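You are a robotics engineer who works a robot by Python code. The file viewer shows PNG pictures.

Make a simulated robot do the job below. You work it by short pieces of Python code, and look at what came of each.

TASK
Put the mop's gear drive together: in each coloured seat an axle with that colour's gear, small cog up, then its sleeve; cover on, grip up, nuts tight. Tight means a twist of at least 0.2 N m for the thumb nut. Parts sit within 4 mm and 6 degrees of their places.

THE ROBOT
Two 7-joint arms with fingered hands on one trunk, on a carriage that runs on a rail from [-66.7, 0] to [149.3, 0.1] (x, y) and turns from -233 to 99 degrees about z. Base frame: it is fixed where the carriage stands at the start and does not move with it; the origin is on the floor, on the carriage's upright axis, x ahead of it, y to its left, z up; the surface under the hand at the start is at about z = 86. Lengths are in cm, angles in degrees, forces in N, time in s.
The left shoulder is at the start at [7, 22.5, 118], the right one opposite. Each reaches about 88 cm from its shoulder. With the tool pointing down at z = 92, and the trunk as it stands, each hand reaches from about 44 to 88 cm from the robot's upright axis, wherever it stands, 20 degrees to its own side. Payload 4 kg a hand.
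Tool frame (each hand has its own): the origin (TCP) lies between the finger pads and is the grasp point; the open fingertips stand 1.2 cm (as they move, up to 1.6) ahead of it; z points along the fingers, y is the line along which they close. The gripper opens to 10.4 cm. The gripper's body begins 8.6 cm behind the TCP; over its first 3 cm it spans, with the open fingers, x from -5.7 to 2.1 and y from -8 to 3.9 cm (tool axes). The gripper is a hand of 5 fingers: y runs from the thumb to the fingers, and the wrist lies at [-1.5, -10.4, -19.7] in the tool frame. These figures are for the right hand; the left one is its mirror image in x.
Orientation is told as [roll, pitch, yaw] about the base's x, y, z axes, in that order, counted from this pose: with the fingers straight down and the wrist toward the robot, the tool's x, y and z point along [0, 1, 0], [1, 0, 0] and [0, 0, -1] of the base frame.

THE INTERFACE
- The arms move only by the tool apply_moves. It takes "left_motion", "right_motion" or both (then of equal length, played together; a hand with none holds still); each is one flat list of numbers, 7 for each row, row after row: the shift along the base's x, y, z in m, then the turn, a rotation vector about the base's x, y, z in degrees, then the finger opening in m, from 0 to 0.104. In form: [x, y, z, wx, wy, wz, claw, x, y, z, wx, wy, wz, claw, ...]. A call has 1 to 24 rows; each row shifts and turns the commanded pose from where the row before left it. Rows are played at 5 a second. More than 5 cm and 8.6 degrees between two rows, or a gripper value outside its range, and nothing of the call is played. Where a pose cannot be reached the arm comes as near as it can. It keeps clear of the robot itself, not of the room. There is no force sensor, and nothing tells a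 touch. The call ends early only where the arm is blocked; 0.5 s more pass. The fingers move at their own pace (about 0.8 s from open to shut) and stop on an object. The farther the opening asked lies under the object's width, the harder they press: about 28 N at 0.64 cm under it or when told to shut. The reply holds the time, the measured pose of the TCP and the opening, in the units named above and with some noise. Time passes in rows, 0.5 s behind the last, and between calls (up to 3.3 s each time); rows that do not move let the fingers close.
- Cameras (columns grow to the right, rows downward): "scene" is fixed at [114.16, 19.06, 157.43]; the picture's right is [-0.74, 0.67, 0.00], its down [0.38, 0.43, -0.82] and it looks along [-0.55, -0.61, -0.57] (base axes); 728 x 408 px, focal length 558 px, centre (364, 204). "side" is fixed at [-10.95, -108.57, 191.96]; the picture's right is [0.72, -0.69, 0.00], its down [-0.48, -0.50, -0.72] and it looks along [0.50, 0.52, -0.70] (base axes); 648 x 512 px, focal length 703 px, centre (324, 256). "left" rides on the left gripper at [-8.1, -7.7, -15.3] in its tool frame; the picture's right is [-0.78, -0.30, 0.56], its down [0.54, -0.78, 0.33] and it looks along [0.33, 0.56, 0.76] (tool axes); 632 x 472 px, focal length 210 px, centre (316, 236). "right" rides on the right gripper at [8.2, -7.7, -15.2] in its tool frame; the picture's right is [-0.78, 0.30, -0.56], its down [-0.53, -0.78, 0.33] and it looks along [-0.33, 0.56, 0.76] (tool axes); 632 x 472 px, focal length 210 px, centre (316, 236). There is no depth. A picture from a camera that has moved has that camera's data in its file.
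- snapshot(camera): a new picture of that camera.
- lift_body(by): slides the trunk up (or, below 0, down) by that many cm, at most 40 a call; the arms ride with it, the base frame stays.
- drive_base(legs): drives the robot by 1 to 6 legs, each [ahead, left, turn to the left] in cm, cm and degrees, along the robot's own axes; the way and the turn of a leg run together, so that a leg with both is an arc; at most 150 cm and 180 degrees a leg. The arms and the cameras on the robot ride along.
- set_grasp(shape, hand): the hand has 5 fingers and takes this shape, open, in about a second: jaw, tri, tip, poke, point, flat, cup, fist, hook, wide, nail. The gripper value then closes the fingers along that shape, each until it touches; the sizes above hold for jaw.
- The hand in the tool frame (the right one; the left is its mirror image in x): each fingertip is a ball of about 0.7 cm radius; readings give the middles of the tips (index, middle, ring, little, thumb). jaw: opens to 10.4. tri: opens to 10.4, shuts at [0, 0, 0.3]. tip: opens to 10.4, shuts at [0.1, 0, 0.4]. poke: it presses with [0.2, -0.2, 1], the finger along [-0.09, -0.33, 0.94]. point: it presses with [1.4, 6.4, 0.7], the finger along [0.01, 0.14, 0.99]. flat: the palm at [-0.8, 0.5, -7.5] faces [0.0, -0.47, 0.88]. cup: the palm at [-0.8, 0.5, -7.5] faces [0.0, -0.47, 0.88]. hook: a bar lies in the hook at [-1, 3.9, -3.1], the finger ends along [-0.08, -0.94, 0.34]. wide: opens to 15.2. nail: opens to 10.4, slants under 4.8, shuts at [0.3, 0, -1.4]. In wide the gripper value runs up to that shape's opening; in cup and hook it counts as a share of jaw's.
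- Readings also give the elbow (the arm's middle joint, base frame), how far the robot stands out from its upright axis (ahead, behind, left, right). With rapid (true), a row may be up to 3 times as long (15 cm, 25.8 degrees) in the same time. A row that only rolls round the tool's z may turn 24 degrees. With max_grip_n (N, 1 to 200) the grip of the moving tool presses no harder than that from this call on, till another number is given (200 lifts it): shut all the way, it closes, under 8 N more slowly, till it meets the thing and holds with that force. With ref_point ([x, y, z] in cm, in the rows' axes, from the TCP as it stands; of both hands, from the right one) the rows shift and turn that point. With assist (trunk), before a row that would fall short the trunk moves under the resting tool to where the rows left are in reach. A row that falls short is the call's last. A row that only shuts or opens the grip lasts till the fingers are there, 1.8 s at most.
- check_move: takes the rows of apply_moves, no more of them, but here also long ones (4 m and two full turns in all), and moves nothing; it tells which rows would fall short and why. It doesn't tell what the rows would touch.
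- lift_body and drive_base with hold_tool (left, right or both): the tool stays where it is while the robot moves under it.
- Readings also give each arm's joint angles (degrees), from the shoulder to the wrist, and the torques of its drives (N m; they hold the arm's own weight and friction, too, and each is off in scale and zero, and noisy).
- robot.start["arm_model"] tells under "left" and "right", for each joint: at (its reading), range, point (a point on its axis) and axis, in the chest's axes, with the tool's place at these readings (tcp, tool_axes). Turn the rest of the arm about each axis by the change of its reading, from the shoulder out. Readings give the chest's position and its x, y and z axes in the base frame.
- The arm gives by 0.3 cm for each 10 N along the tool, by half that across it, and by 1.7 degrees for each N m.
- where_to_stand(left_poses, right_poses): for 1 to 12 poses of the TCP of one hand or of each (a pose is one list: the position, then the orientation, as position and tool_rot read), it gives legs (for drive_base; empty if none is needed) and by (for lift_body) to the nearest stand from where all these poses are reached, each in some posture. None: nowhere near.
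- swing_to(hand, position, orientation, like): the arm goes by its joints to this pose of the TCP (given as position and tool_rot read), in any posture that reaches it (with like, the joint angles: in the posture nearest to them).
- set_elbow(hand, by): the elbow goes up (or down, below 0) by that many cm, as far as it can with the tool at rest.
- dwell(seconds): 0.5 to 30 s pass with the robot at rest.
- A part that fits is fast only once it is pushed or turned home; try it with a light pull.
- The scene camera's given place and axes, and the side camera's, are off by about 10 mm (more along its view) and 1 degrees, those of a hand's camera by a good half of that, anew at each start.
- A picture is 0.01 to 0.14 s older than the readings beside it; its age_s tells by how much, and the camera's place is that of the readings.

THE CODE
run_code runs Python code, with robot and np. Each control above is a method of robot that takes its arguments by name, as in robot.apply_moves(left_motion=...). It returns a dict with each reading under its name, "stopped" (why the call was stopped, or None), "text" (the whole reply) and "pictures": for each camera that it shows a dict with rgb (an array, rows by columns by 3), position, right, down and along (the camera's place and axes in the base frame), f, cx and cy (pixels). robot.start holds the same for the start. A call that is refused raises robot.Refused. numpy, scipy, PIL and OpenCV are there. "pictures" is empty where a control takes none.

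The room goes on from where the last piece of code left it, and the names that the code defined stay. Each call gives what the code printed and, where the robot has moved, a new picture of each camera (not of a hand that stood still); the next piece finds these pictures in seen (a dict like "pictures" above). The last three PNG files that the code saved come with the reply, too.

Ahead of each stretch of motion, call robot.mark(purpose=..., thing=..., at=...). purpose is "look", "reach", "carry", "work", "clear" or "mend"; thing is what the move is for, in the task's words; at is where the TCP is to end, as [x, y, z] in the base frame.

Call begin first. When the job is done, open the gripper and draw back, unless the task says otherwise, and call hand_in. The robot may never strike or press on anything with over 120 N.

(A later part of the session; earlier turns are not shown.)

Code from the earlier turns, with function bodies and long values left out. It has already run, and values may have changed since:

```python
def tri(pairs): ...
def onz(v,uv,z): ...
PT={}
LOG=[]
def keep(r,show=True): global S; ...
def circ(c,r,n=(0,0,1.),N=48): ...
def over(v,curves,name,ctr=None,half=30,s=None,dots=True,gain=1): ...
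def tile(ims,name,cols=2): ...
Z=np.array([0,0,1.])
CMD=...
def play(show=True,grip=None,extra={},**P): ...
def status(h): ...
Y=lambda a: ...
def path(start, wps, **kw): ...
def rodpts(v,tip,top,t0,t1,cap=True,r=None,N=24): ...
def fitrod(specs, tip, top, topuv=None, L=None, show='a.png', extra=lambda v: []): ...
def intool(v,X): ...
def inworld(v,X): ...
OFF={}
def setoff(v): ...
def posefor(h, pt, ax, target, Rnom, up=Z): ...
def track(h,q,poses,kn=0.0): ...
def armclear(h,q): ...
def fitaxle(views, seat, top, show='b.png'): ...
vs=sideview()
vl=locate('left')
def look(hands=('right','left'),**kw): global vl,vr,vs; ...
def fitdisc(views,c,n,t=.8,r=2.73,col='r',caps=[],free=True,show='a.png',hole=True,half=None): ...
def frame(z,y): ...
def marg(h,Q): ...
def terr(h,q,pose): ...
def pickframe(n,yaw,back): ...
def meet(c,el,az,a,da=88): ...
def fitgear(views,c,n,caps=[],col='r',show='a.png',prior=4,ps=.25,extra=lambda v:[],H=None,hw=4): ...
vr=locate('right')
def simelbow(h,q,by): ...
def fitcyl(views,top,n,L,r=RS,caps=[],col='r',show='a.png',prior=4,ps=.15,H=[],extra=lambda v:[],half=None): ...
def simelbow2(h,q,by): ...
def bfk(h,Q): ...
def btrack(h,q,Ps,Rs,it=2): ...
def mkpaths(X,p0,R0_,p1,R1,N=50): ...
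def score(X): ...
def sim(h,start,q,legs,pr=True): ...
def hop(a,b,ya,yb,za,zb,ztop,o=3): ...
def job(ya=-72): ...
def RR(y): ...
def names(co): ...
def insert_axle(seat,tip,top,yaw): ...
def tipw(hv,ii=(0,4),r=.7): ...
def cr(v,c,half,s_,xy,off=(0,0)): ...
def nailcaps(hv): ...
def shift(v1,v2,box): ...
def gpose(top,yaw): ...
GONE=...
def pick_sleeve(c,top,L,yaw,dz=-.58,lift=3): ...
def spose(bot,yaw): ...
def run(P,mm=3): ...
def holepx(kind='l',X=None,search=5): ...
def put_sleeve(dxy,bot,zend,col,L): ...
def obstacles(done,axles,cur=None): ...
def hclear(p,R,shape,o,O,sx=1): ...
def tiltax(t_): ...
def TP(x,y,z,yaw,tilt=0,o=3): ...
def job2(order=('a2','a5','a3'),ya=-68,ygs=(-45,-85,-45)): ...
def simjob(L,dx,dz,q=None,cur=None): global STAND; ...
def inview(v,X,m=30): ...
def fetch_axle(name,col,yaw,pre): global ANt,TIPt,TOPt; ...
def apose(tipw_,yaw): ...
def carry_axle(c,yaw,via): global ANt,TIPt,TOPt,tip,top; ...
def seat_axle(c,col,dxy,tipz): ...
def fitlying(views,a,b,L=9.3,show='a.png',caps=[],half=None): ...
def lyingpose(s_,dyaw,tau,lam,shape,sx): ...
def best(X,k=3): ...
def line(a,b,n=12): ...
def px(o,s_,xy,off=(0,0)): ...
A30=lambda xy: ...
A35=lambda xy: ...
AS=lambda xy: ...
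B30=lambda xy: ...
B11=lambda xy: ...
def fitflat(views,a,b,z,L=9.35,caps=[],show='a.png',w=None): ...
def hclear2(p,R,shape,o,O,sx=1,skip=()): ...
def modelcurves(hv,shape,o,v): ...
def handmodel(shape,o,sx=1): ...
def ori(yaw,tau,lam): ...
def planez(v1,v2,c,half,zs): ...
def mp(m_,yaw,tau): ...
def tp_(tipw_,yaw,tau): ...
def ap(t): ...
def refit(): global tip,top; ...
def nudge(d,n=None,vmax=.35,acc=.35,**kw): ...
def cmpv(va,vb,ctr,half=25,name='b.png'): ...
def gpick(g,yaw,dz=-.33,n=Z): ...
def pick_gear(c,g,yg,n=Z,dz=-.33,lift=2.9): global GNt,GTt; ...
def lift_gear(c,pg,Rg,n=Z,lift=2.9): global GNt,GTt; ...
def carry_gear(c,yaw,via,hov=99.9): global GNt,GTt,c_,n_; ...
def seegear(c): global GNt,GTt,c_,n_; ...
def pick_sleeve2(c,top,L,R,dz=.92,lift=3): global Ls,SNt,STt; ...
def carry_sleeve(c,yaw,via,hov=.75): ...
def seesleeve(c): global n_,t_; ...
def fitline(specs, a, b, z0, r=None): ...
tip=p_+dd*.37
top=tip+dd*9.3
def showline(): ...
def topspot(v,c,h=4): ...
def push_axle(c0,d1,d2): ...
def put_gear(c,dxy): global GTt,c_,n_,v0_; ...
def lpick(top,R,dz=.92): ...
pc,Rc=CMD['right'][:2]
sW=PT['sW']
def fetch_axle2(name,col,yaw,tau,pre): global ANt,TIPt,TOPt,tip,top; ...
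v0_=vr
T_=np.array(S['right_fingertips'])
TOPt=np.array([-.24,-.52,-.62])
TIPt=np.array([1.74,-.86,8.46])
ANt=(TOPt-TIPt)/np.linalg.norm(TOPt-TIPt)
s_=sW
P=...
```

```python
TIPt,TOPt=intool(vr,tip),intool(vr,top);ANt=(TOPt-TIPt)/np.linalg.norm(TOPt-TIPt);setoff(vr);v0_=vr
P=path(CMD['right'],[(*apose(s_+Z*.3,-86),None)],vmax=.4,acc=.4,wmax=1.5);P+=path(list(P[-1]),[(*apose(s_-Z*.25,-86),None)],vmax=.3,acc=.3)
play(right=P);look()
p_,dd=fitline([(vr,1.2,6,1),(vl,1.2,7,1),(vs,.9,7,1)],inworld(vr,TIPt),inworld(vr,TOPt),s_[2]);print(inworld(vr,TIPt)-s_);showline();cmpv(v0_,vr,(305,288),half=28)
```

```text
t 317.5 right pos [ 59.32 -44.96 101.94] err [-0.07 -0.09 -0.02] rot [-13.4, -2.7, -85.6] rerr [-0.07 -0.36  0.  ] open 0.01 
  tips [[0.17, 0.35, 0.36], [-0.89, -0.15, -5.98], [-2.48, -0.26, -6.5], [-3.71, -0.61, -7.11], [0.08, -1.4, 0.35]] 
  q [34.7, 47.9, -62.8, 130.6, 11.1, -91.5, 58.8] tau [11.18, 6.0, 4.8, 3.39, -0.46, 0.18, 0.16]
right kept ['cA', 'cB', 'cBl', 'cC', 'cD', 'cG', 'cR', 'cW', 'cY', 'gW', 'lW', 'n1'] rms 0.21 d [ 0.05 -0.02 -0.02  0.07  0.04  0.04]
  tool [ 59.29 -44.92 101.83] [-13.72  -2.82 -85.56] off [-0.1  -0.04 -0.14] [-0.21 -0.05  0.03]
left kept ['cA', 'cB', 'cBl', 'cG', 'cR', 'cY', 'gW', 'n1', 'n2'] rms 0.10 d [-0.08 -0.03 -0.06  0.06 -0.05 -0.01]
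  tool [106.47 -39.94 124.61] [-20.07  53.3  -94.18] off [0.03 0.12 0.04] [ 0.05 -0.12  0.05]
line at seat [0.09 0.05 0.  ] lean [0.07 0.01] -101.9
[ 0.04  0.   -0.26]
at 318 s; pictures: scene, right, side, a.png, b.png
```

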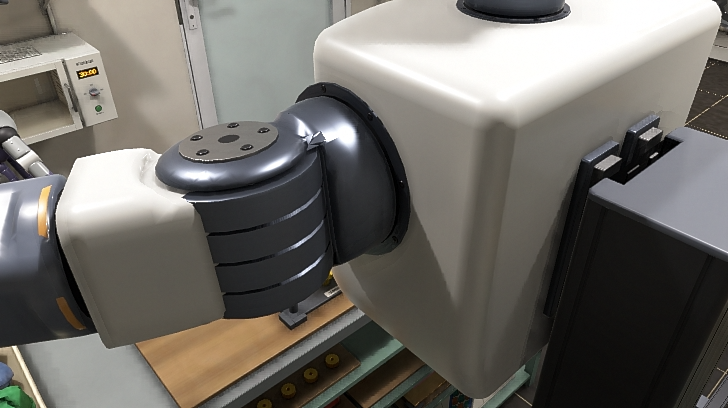

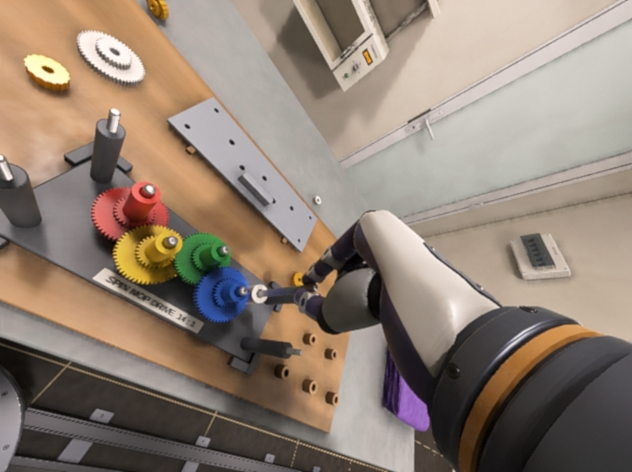

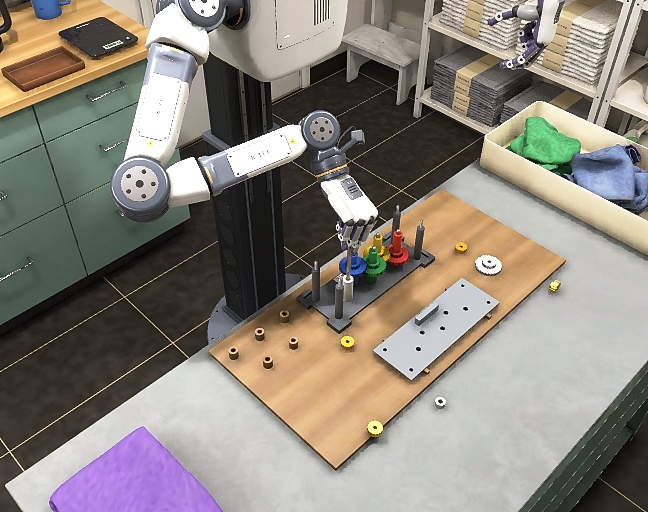

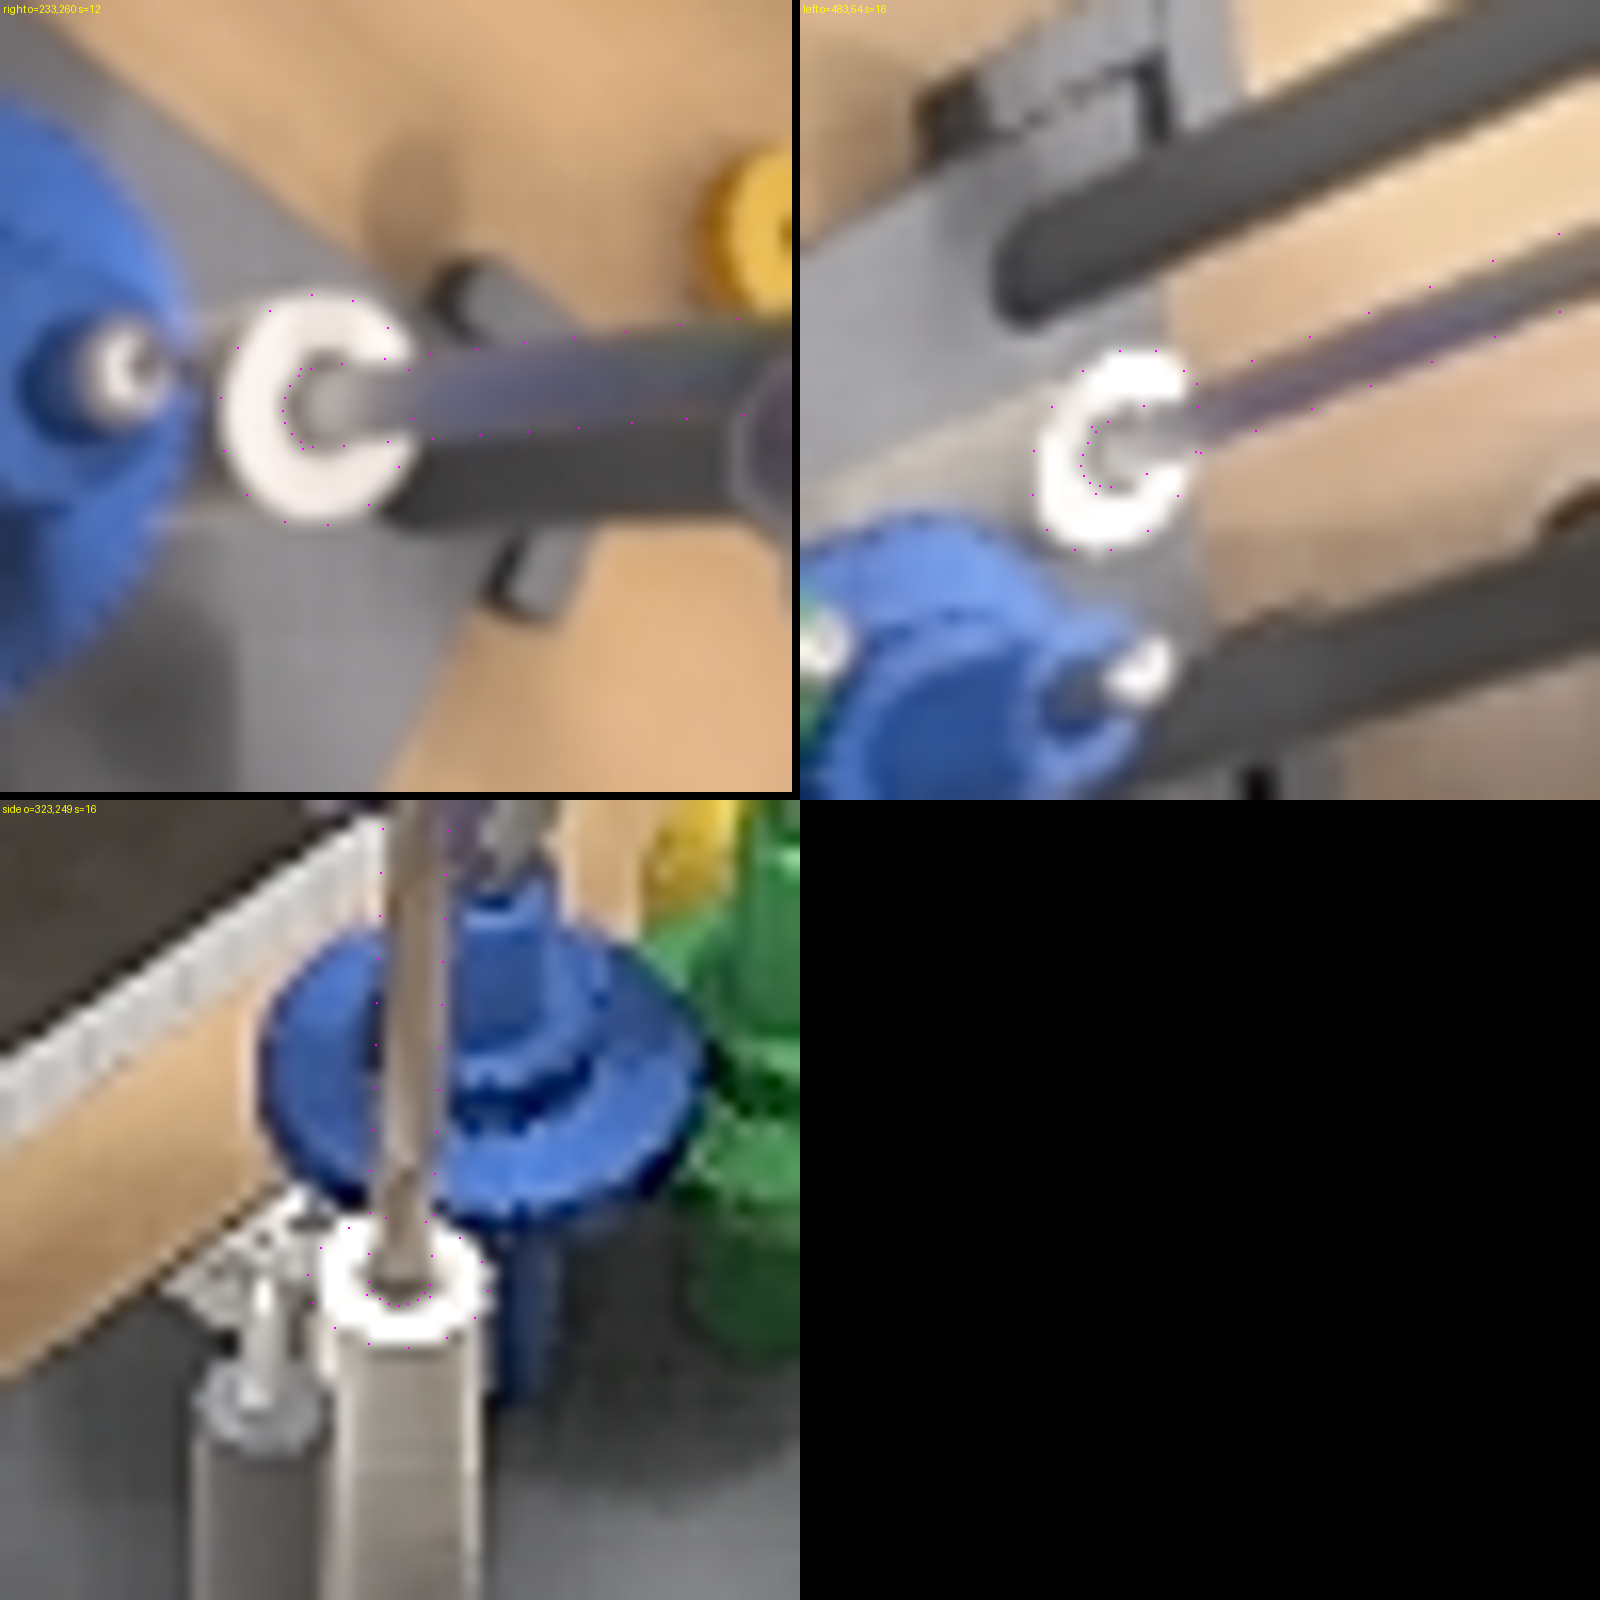

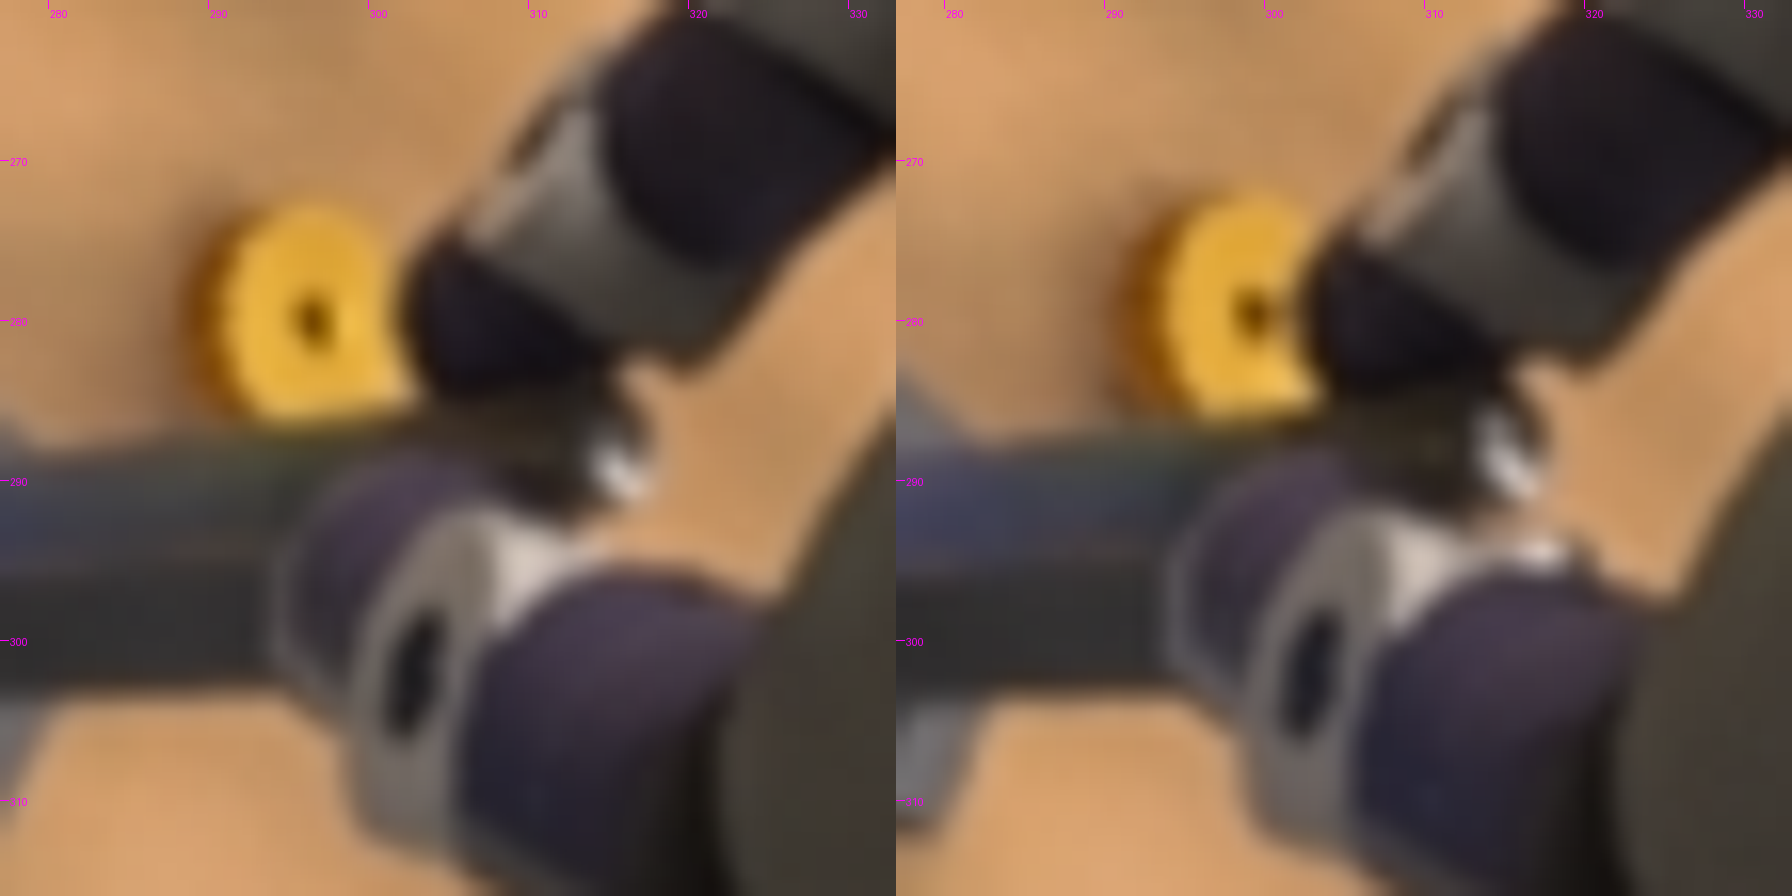

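```python
topspot.__defaults__=(3,)
zt=inworld(vr,TIPt)[2]
ok=push_axle((315,288),[-.03,-.01,-.6],[0,0,87.93-(zt-.6)]);cmpv(v0_,vr,(305,288),half=28)
```

```text
[315.46 289.46] [315.38 288.38]
slid
t 318.4 right pos [ 59.24 -44.93 101.12] err [-0.12 -0.05 -0.24] rot [-13.4, -2.6, -85.6] rerr [ 0.03 -0.35  0.  ] open 0.01 
  tips [[0.17, 0.35, 0.36], [-0.89, -0.15, -5.98], [-2.48, -0.26, -6.5], [-3.71, -0.61, -7.11], [0.08, -1.4, 0.35]] 
  q [34.1, 47.9, -63.1, 129.9, 10.4, -90.7, 59.0] tau [11.14, 5.9, 4.53, 3.53, -0.47, 0.16, 0.08]
right kept ['cA', 'cB', 'cBl', 'cC', 'cD', 'cG', 'cR', 'cW', 'cY', 'gW', 'lW', 'n1'] rms 0.23 d [ 0.03  0.   -0.02  0.02  0.05  0.06]
  tool [ 59.23 -44.93 101.24] [-13.74  -2.72 -85.61] off [-0.13 -0.05 -0.13] [-0.13 -0.02 -0.02]
left kept ['cA', 'cB', 'cBl', 'cG', 'cR', 'cY', 'gW', 'n1', 'n2'] rms 0.09 d [-0.08 -0.04 -0.06  0.06 -0.04  0.  ]
  tool [106.45 -39.93 124.6 ] [-20.08  53.31 -94.2 ] off [0.01 0.13 0.03] [ 0.05 -0.12  0.04]
at 318 s; pictures: scene, right, side, b.png
```

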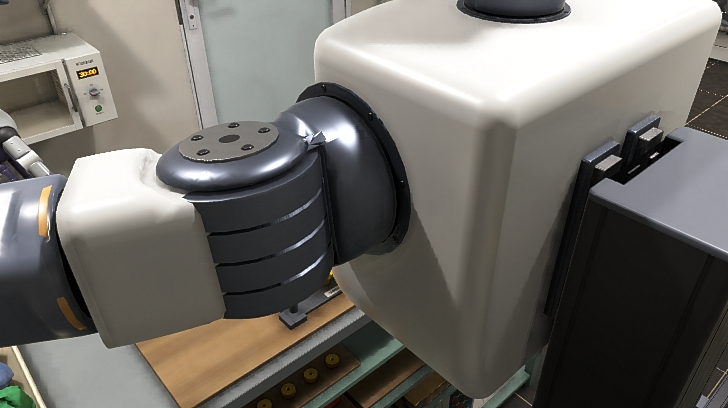

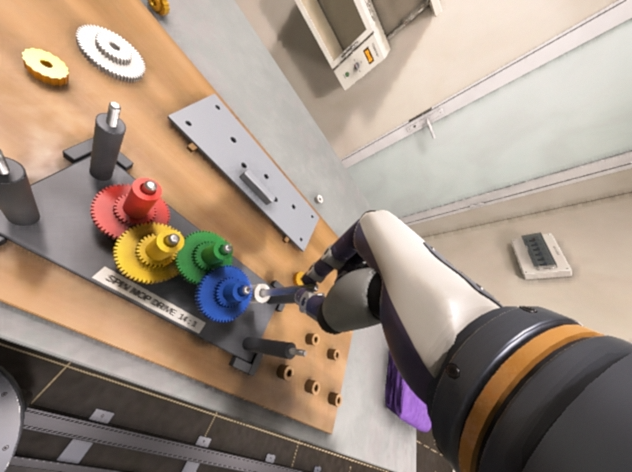

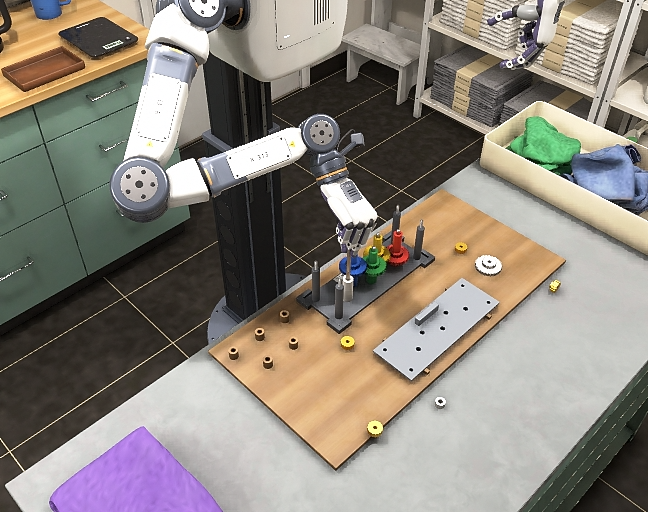

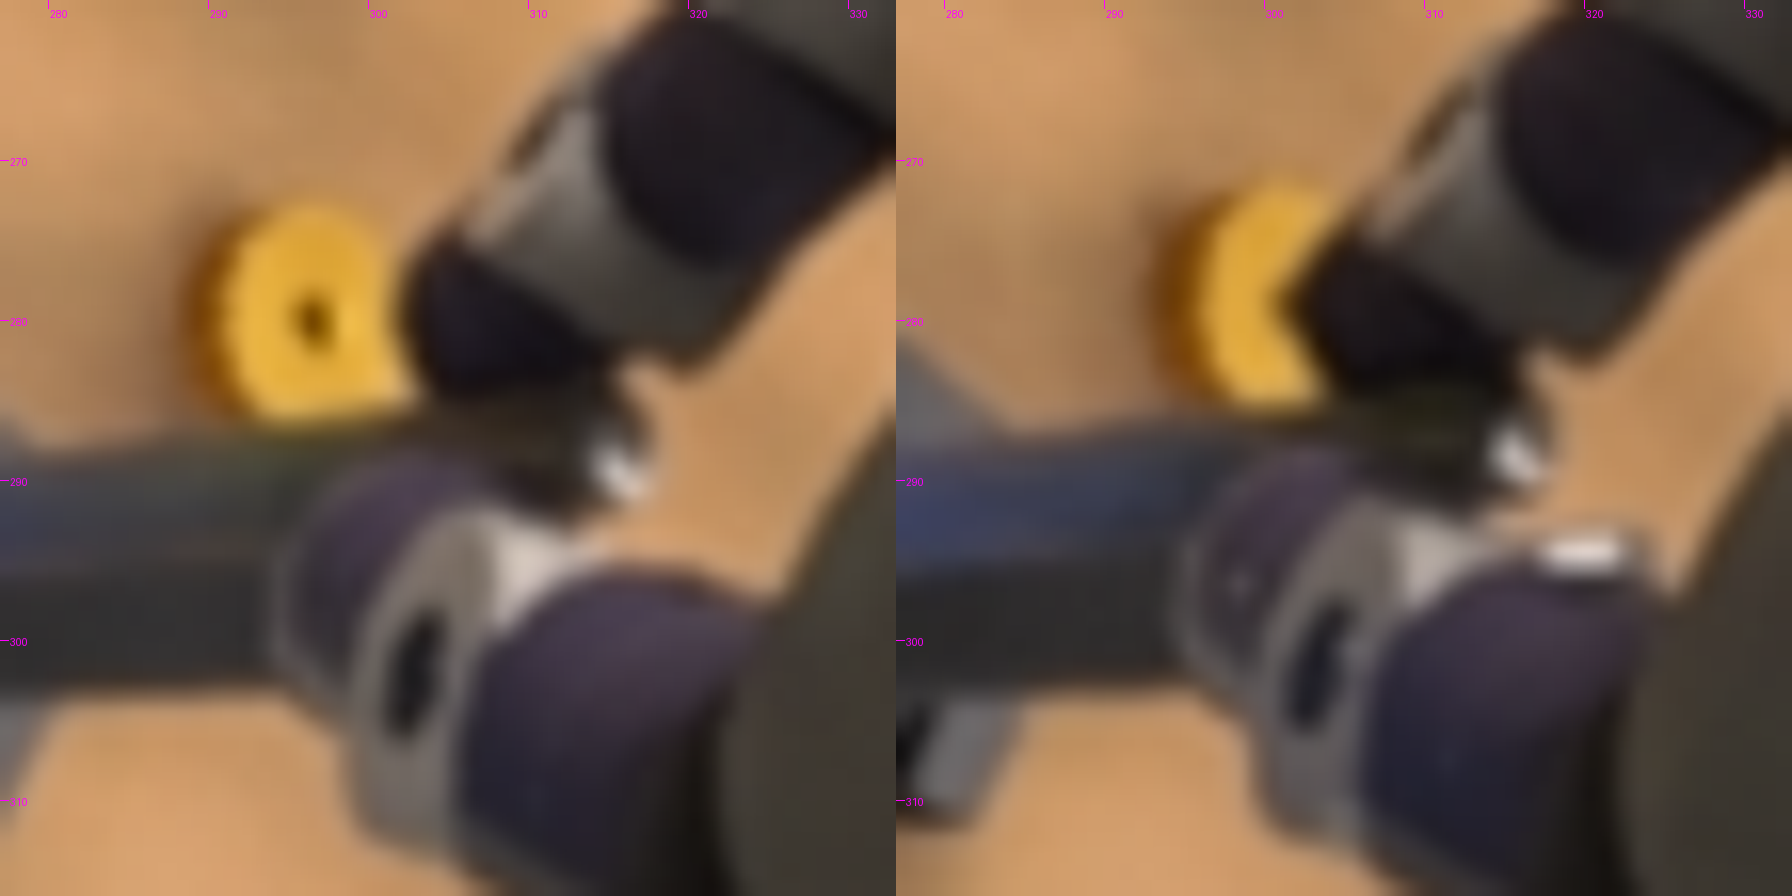

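```python
zt=inworld(vr,TIPt)[2];nudge([0,0,87.95-zt],vmax=.9,acc=.45);look();print(inworld(vr,TIPt),inworld(vr,TOPt));cmpv(v0_,vr,(305,288),half=28)
```

```text
t 320.1 right pos [ 59.18 -44.91  96.62] err [-0.18 -0.03 -0.11] rot [-13.5, -2.6, -85.6] rerr [ 0.02 -0.25 -0.  ] open 0.01 
  tips [[0.17, 0.35, 0.36], [-0.89, -0.15, -5.98], [-2.48, -0.26, -6.5], [-3.71, -0.61, -7.11], [0.03, -1.35, 0.26]] 
  q [30.0, 47.0, -65.4, 124.7, 4.8, -84.8, 60.6] tau [10.52, 5.8, 4.46, 4.06, -0.49, 0.11, 0.16]
right kept ['cA', 'cB', 'cC', 'cD', 'cG', 'cR', 'cW', 'cY', 'gW', 'lW', 'n1'] rms 0.14 d [ 0.1   0.06 -0.12  0.04  0.07 -0.01]
  tool [ 59.21 -44.89  96.65] [-13.76  -2.65 -85.6 ] off [-0.15 -0.01 -0.08] [-0.05  0.01 -0.02]
left kept ['cA', 'cB', 'cBl', 'cG', 'cR', 'cY', 'gW', 'n1', 'n2'] rms 0.08 d [-0.08 -0.03 -0.05  0.06 -0.03 -0.01]
  tool [106.46 -39.92 124.61] [-20.08  53.31 -94.18] off [0.02 0.14 0.04] [ 0.05 -0.12  0.06]
[ 59.04 -44.37  88.  ] [ 59.03 -44.36  97.29]
at 320 s; pictures: scene, right, side, b.png
```

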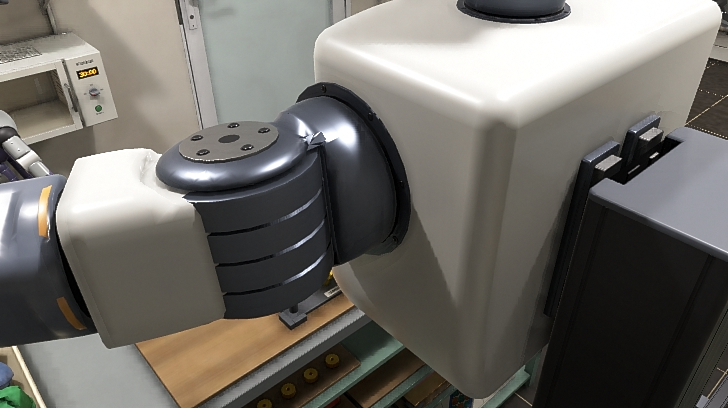

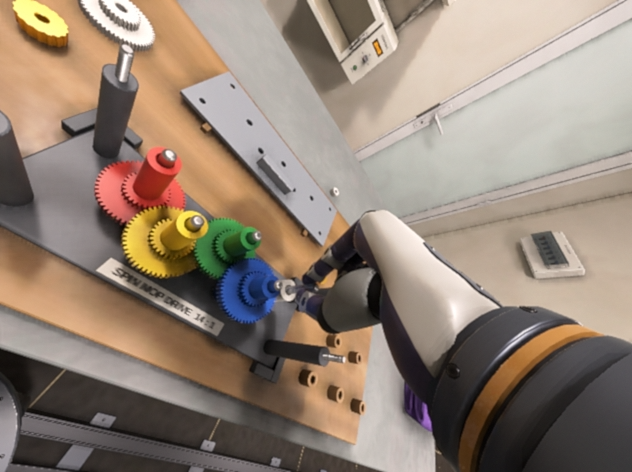

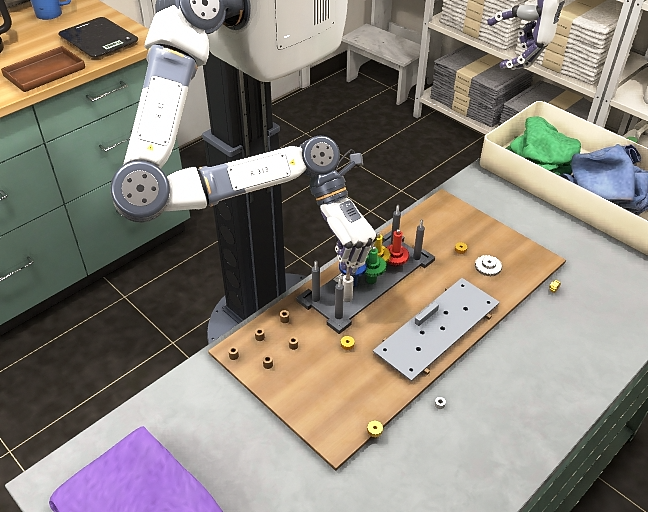

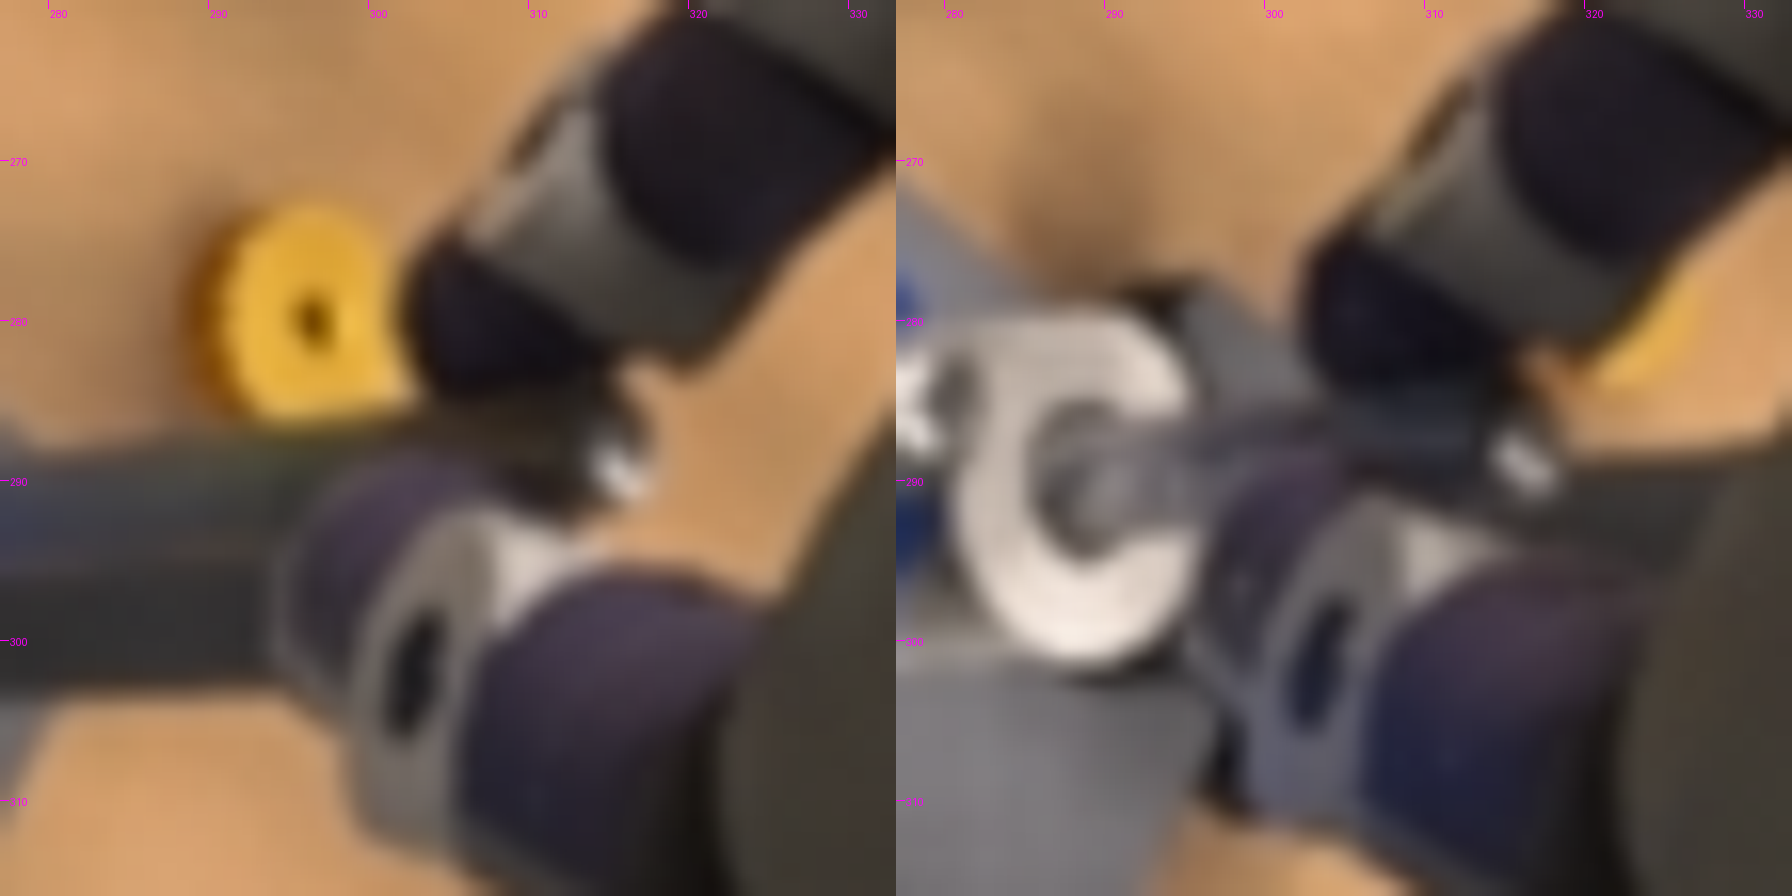

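```python
pc,Rc=CMD['right'][:2];O=obstacles('RYGB',[]);gW=PT['gW'];GTt=np.array([.2,-.08,-1.54]);GNt=np.array([.21,.03,-.977]);OFF['right']=(np.array([-.05,0,-.08]),np.eye(3))
print('release',min(hclear(pc,Rc,'nail',o,O) for o in(5,8,10.4)))
O3={k:v for k,v in O.items() if k!='sW'}
for yp in(-45,-35,-30,-25,-20,-15,-5):
    pw,Rw=gpose([sW[0],sW[1],95.15],yp);print(yp,min(hclear(pw+Z*d,Rw,'nail',3.6,O3) for d in(0,1,2,3,4)))
for yg_,yp in((-45,-25),(-60,-25),(-30,-25),(-45,-32)):
    pg,Rg=gpick(gW,yg_)
    P=path(CMD['right'],[(np.array([pc[0],pc[1],100.8]),Rc,None),(np.array([76,-52,101]),ori((yg_-86)/2,4,0),3.5),(pg+Z*7,Rg,None),(pg,Rg,None)],vmax=4)
    P2=path(list(P[-1]),[(pg+Z*5,Rg,None),(*gpose([72,-53,101.5],(yg_+yp)/2),None),(*gpose([sW[0],sW[1],101.8],yp),None),(*gpose([sW[0],sW[1],95.15],yp),None)])
    Q=track('right',S['right_joint angles'],P+P2)
    print(yg_,yp,Q[len(P)-1].round(),Q[-1].round(),'marg %.1f %.1f j2 %.0f |j6| %.0f'%(marg('right',Q[:len(P)]),marg('right',Q[len(P):]),Q[:,1].max(),np.abs(Q[:,5]).min()),'arm %.1f %.1f'%(min(armclear('right',q)[0] for q in Q[:len(P)]),min(armclear('right',q)[0] for q in Q[len(P):])),hclear2(pg,Rg,'nail',3.5,O,skip=(0,18)))
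```

```text
release (1.98, 'lB', [0.0, -3.4, -0.1])
-45 (-0.43, 'pNR', [0.0, -4.9, -2.2])
-35 (-0.05, 'pNR', [0.0, -4.9, -2.2])
-30 (0.27, 'pNR', [0.0, -4.9, -2.2])
-25 (0.64, 'pNR', [0.0, -4.9, -2.2])
-20 (0.62, 'pFRs', [0.0, -3.9, -5.5])
-15 (0.28, 'pFRs', [0.0, -3.9, -5.5])
-5 (-0.35, 'pFRs', [0.0, -3.9, -5.5])
-45 -25 [ 47.   5. -68.  54.  59. -41.  -3.] [ 34.  56. -58.  99.  92. -50. -38.] marg 15.8 28.7 j2 58 |j6| 41 arm 4.9 4.7 (0.57, 'board', [0.2, 2.8, -1.5])
-60 -25 [ 43.   6. -66.  61.  38. -42.  26.] [ 35.  56. -60.  99.  93. -49. -38.] marg 15.8 29.4 j2 58 |j6| 42 arm 3.0 3.5 (0.57, 'board', [0.2, 2.8, -1.5])
-30 -25 [ 50.   1. -66.  44.  77. -46. -32.] [ 34.  56. -59.  99.  92. -50. -38.] marg 15.8 25.3 j2 58 |j6| 46 arm 7.0 4.7 (0.57, 'board', [0.2, 2.8, -1.5])
-45 -32 [ 47.   5. -68.  54.  59. -41.  -3.] [ 32.  57. -59. 102.  88. -45. -29.] marg 15.8 28.7 j2 60 |j6| 41 arm 4.9 4.9 (0.57, 'board', [0.2, 2.8, -1.5])
at 320 s; pictures: none, as the robot has not moved
```

```python
yg=-38;pg,Rg=gpick(gW,yg)
robot.mark(purpose='clear',thing='axle in the white seat',at=[pc[0],pc[1],100.8])
r=keep(robot.set_grasp(shape='nail',hand='right'),False);CMD['right'][2]=10.4
robot.mark(purpose='reach',thing='white gear',at=list(pg))
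P=path(CMD['right'],[(np.array([pc[0],pc[1],101]),Rc,None),(np.array([76,-52,101]),ori((yg-86)/2,4,0),3.5),(pg+Z*7.5,Rg,None),(pg+Z*3.3,Rg,None)],vmax=4)
print(min(hclear2(p,R,'nail',o,O) for p,R,o in P[1:]))
if run(P):
    look();V=[v for v in(vr,vl) if inview(v,gW,15)]
    cW_,n2_=fitgear(V,gW,Z,caps=nailcaps(vr),col='w',prior=1,ps=.12)
    a_=fitaxle([vl,vs],sW,np.array([sW[0],sW[1],97.3]),show='b.png')
```

```text
(3.47, 'pFLs', [0.0, -4.8, -2.2])
13 [ 50.   6. -67.  57.  66. -46. -11.] marg 15.7 j2 47 clear 7.2 every row is in reach
t 324.4 right pos [ 87.5  -58.45  90.31] err [-0.08 -0.03 -0.03] rot [12.2, -0.2, -38.2] rerr [ 0.03 -0.28 -0.2 ] open 3.5 
  tips [[0.11, 2.45, -1.37], [-0.85, -0.41, -4.61], [-2.44, -0.72, -5.53], [-3.63, -0.78, -6.13], [0.04, -2.54, -1.41]] 
  q [49.1, 5.8, -65.3, 56.8, 65.2, -46.7, -11.2] tau [18.85, -3.6, 3.78, 4.15, 0.43, 0.61, 0.01]
right kept ['cB', 'cR', 'n1'] rms 0.08 d [-0.01 -0.03 -0.04 -0.02  0.02  0.04]
  tool [ 87.5  -58.51  90.3 ] [ 12.07  -0.22 -38.26] off [-0.08 -0.09 -0.04] [-0.08 -0.22 -0.26]
left kept ['n1'] rms 0.04 d [-0.05 -0.05 -0.02  0.05 -0.04 -0.03]
  tool [106.43 -39.92 124.56] [-20.06  53.31 -94.16] off [-0.01  0.14 -0.01] [ 0.06 -0.13  0.07]
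gear [ 87.32 -58.6   88.85] lean [-0.54 -1.08] holes [('right', array([-2.58, -4.4 ])), ('left', array([-1.19,  1.75]))] n [43, 43] score -75.5
axle top [ 59.18 -44.37  97.34] from seat [0.09 0.05 3.9 ]
at 324 s; pictures: scene, right, side, a.png, b.png
```

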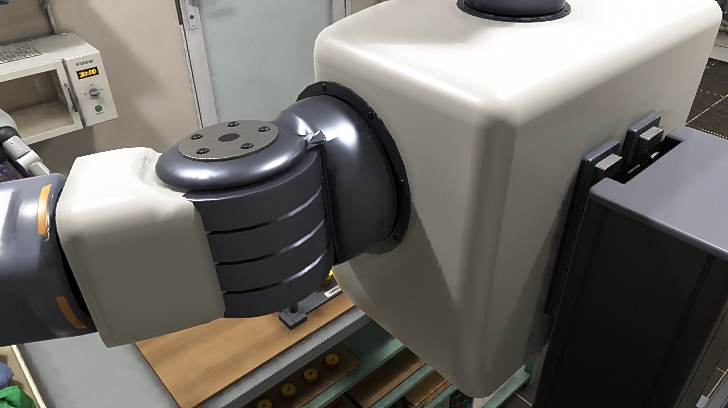

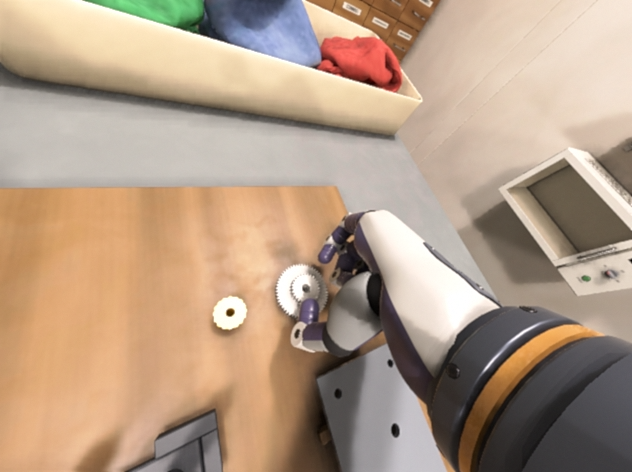

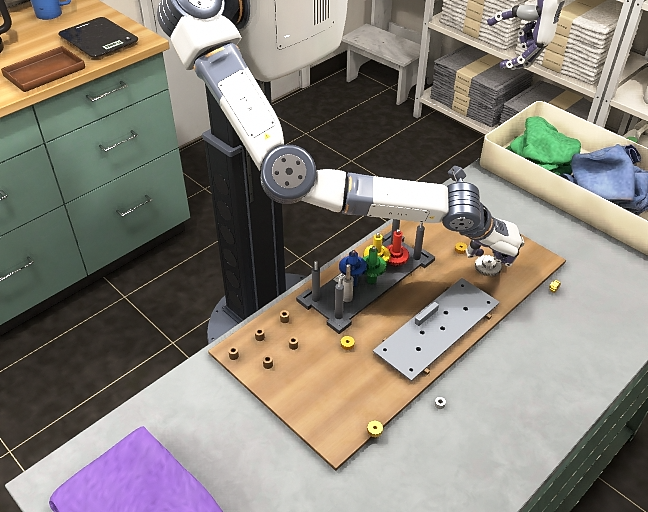

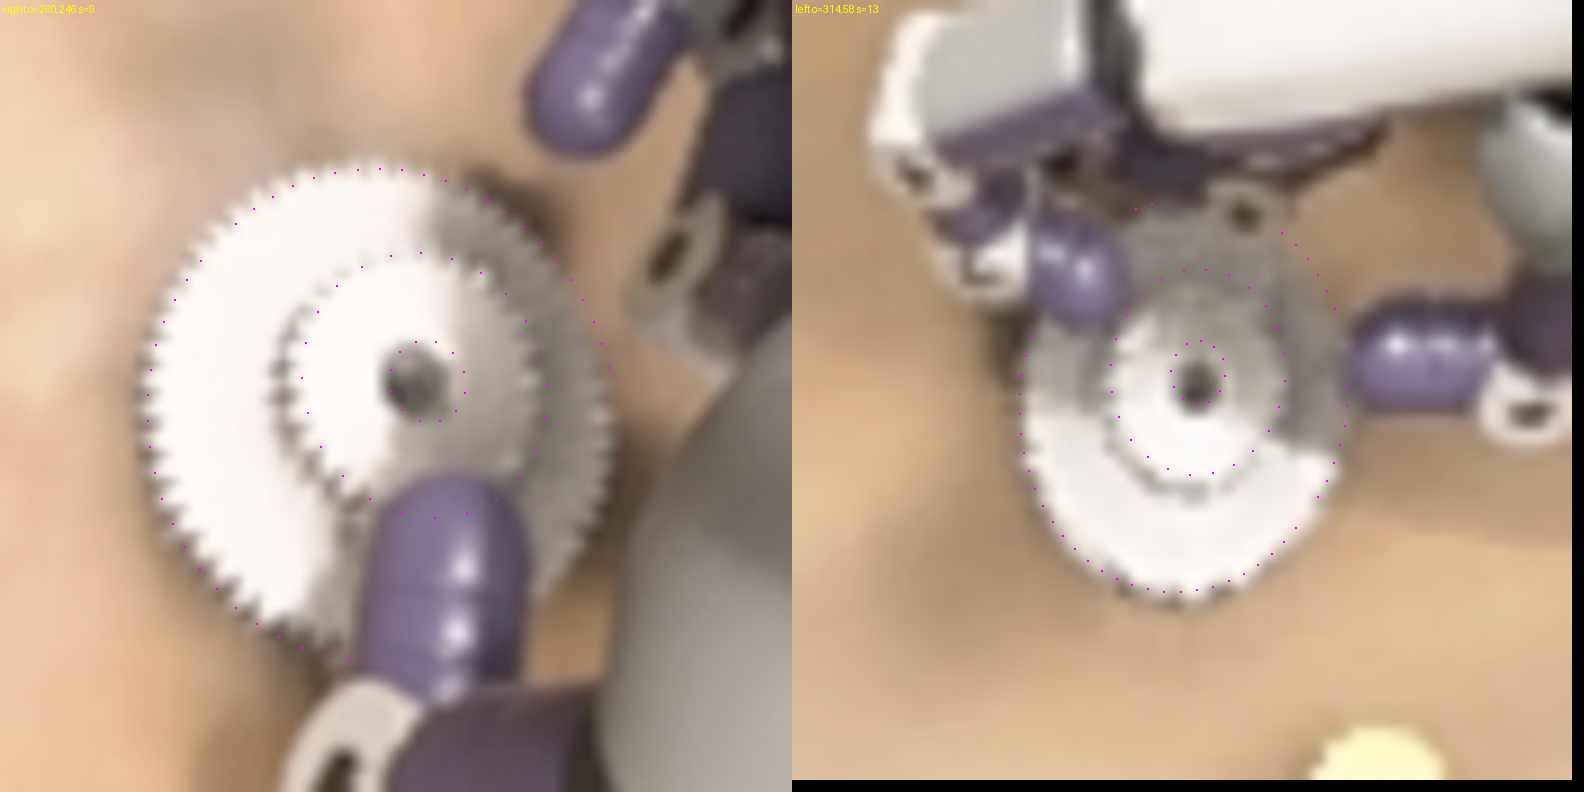

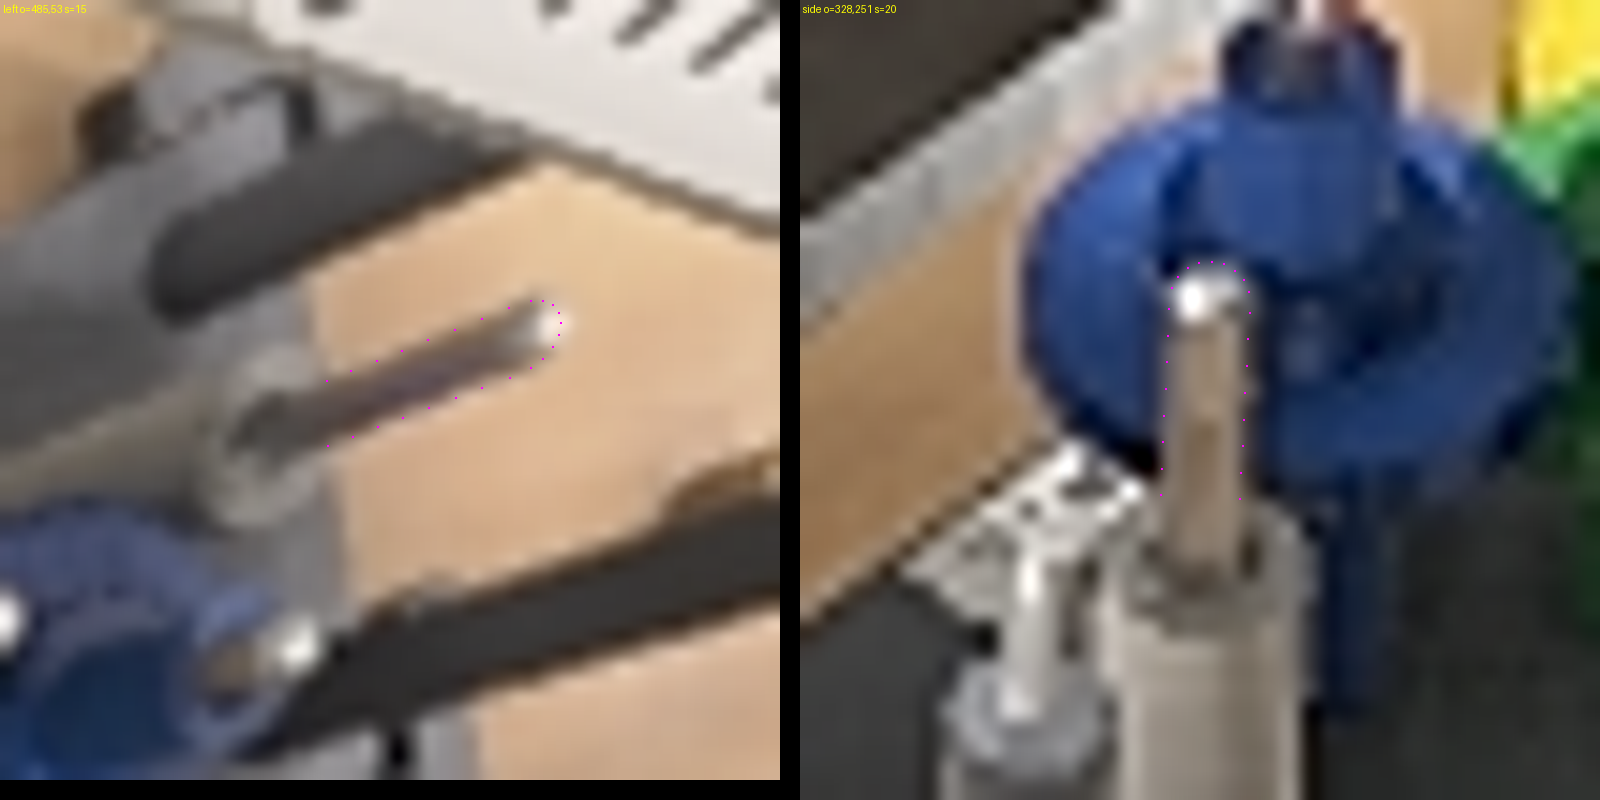

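```python
PT['xW']=np.array([59.13,-44.39,97.35]);X=onz(vr,(306.0,288.6),88.76);print(X,tri([(vr,(306.0,288.6)),(vl,(345.0,87.7))]),gW)
g_=X*.6+gW*.4;g_[2]=88.76;setoff(vr);OFF['right']=(np.array([-.07,-.05,-.05]),OFF['right'][1])
pg,Rg=gpick(g_,yg,-.3);print(pg)
play(right=path(CMD['right'],[(pg,Rg,3.5)],vmax=.9,acc=.55));look()
T_=np.array(S['right_fingertips']);print(inworld(vr,T_[[0,4]]),inworld(vr,T_[[0,4]]).mean(0)-g_,intool(vr,g_))
over(vr,[circ(g_,1.45,N=20),circ(g_,.45,N=10)]+[inworld(vr,T_[[0,4]])],'a.png',ctr=g_,half=50,gain=1.)
```

```text
[ 87.36 -58.47  88.76] [ 87.38 -58.52  88.64] [ 87.41 -58.5   88.75]
[ 87.57 -58.36  87.06]
t 325.7 right pos [ 87.54 -58.35  87.35] err [-0.03  0.01  0.29] rot [12.5, 0.1, -37.8] rerr [ 0.38 -0.45 -0.06] open 3.53 
  tips [[0.27, 2.36, -1.42], [-0.85, -0.41, -4.61], [-2.44, -0.72, -5.53], [-3.63, -0.78, -6.13], [0.04, -2.54, -1.41]] 
  q [47.8, 2.9, -64.7, 49.6, 67.5, -44.2, -17.6] tau [16.83, -4.12, 1.99, 3.32, 0.33, 0.28, 0.02]
right kept ['cB', 'cR', 'n1'] rms 0.06 d [-0.   -0.09 -0.1  -0.03  0.05  0.04]
  tool [ 87.53 -58.45  87.21] [ 12.15   0.34 -37.82] off [-0.05 -0.09  0.15] [ 0.25 -0.04 -0.08]
left kept ['n1'] rms 0.04 d [-0.06 -0.06 -0.02  0.06 -0.04 -0.04]
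  tool [106.49 -39.8  124.65] [-20.16  53.18 -94.23] off [0.05 0.26 0.08] [-0.07 -0.06  0.08]
[[ 89.37 -59.93  88.64]
 [ 85.37 -57.1   88.61]] [-0.01 -0.03 -0.14] [ 0.21 -0.1  -1.54]
at 326 s; pictures: scene, right, side, a.png
```

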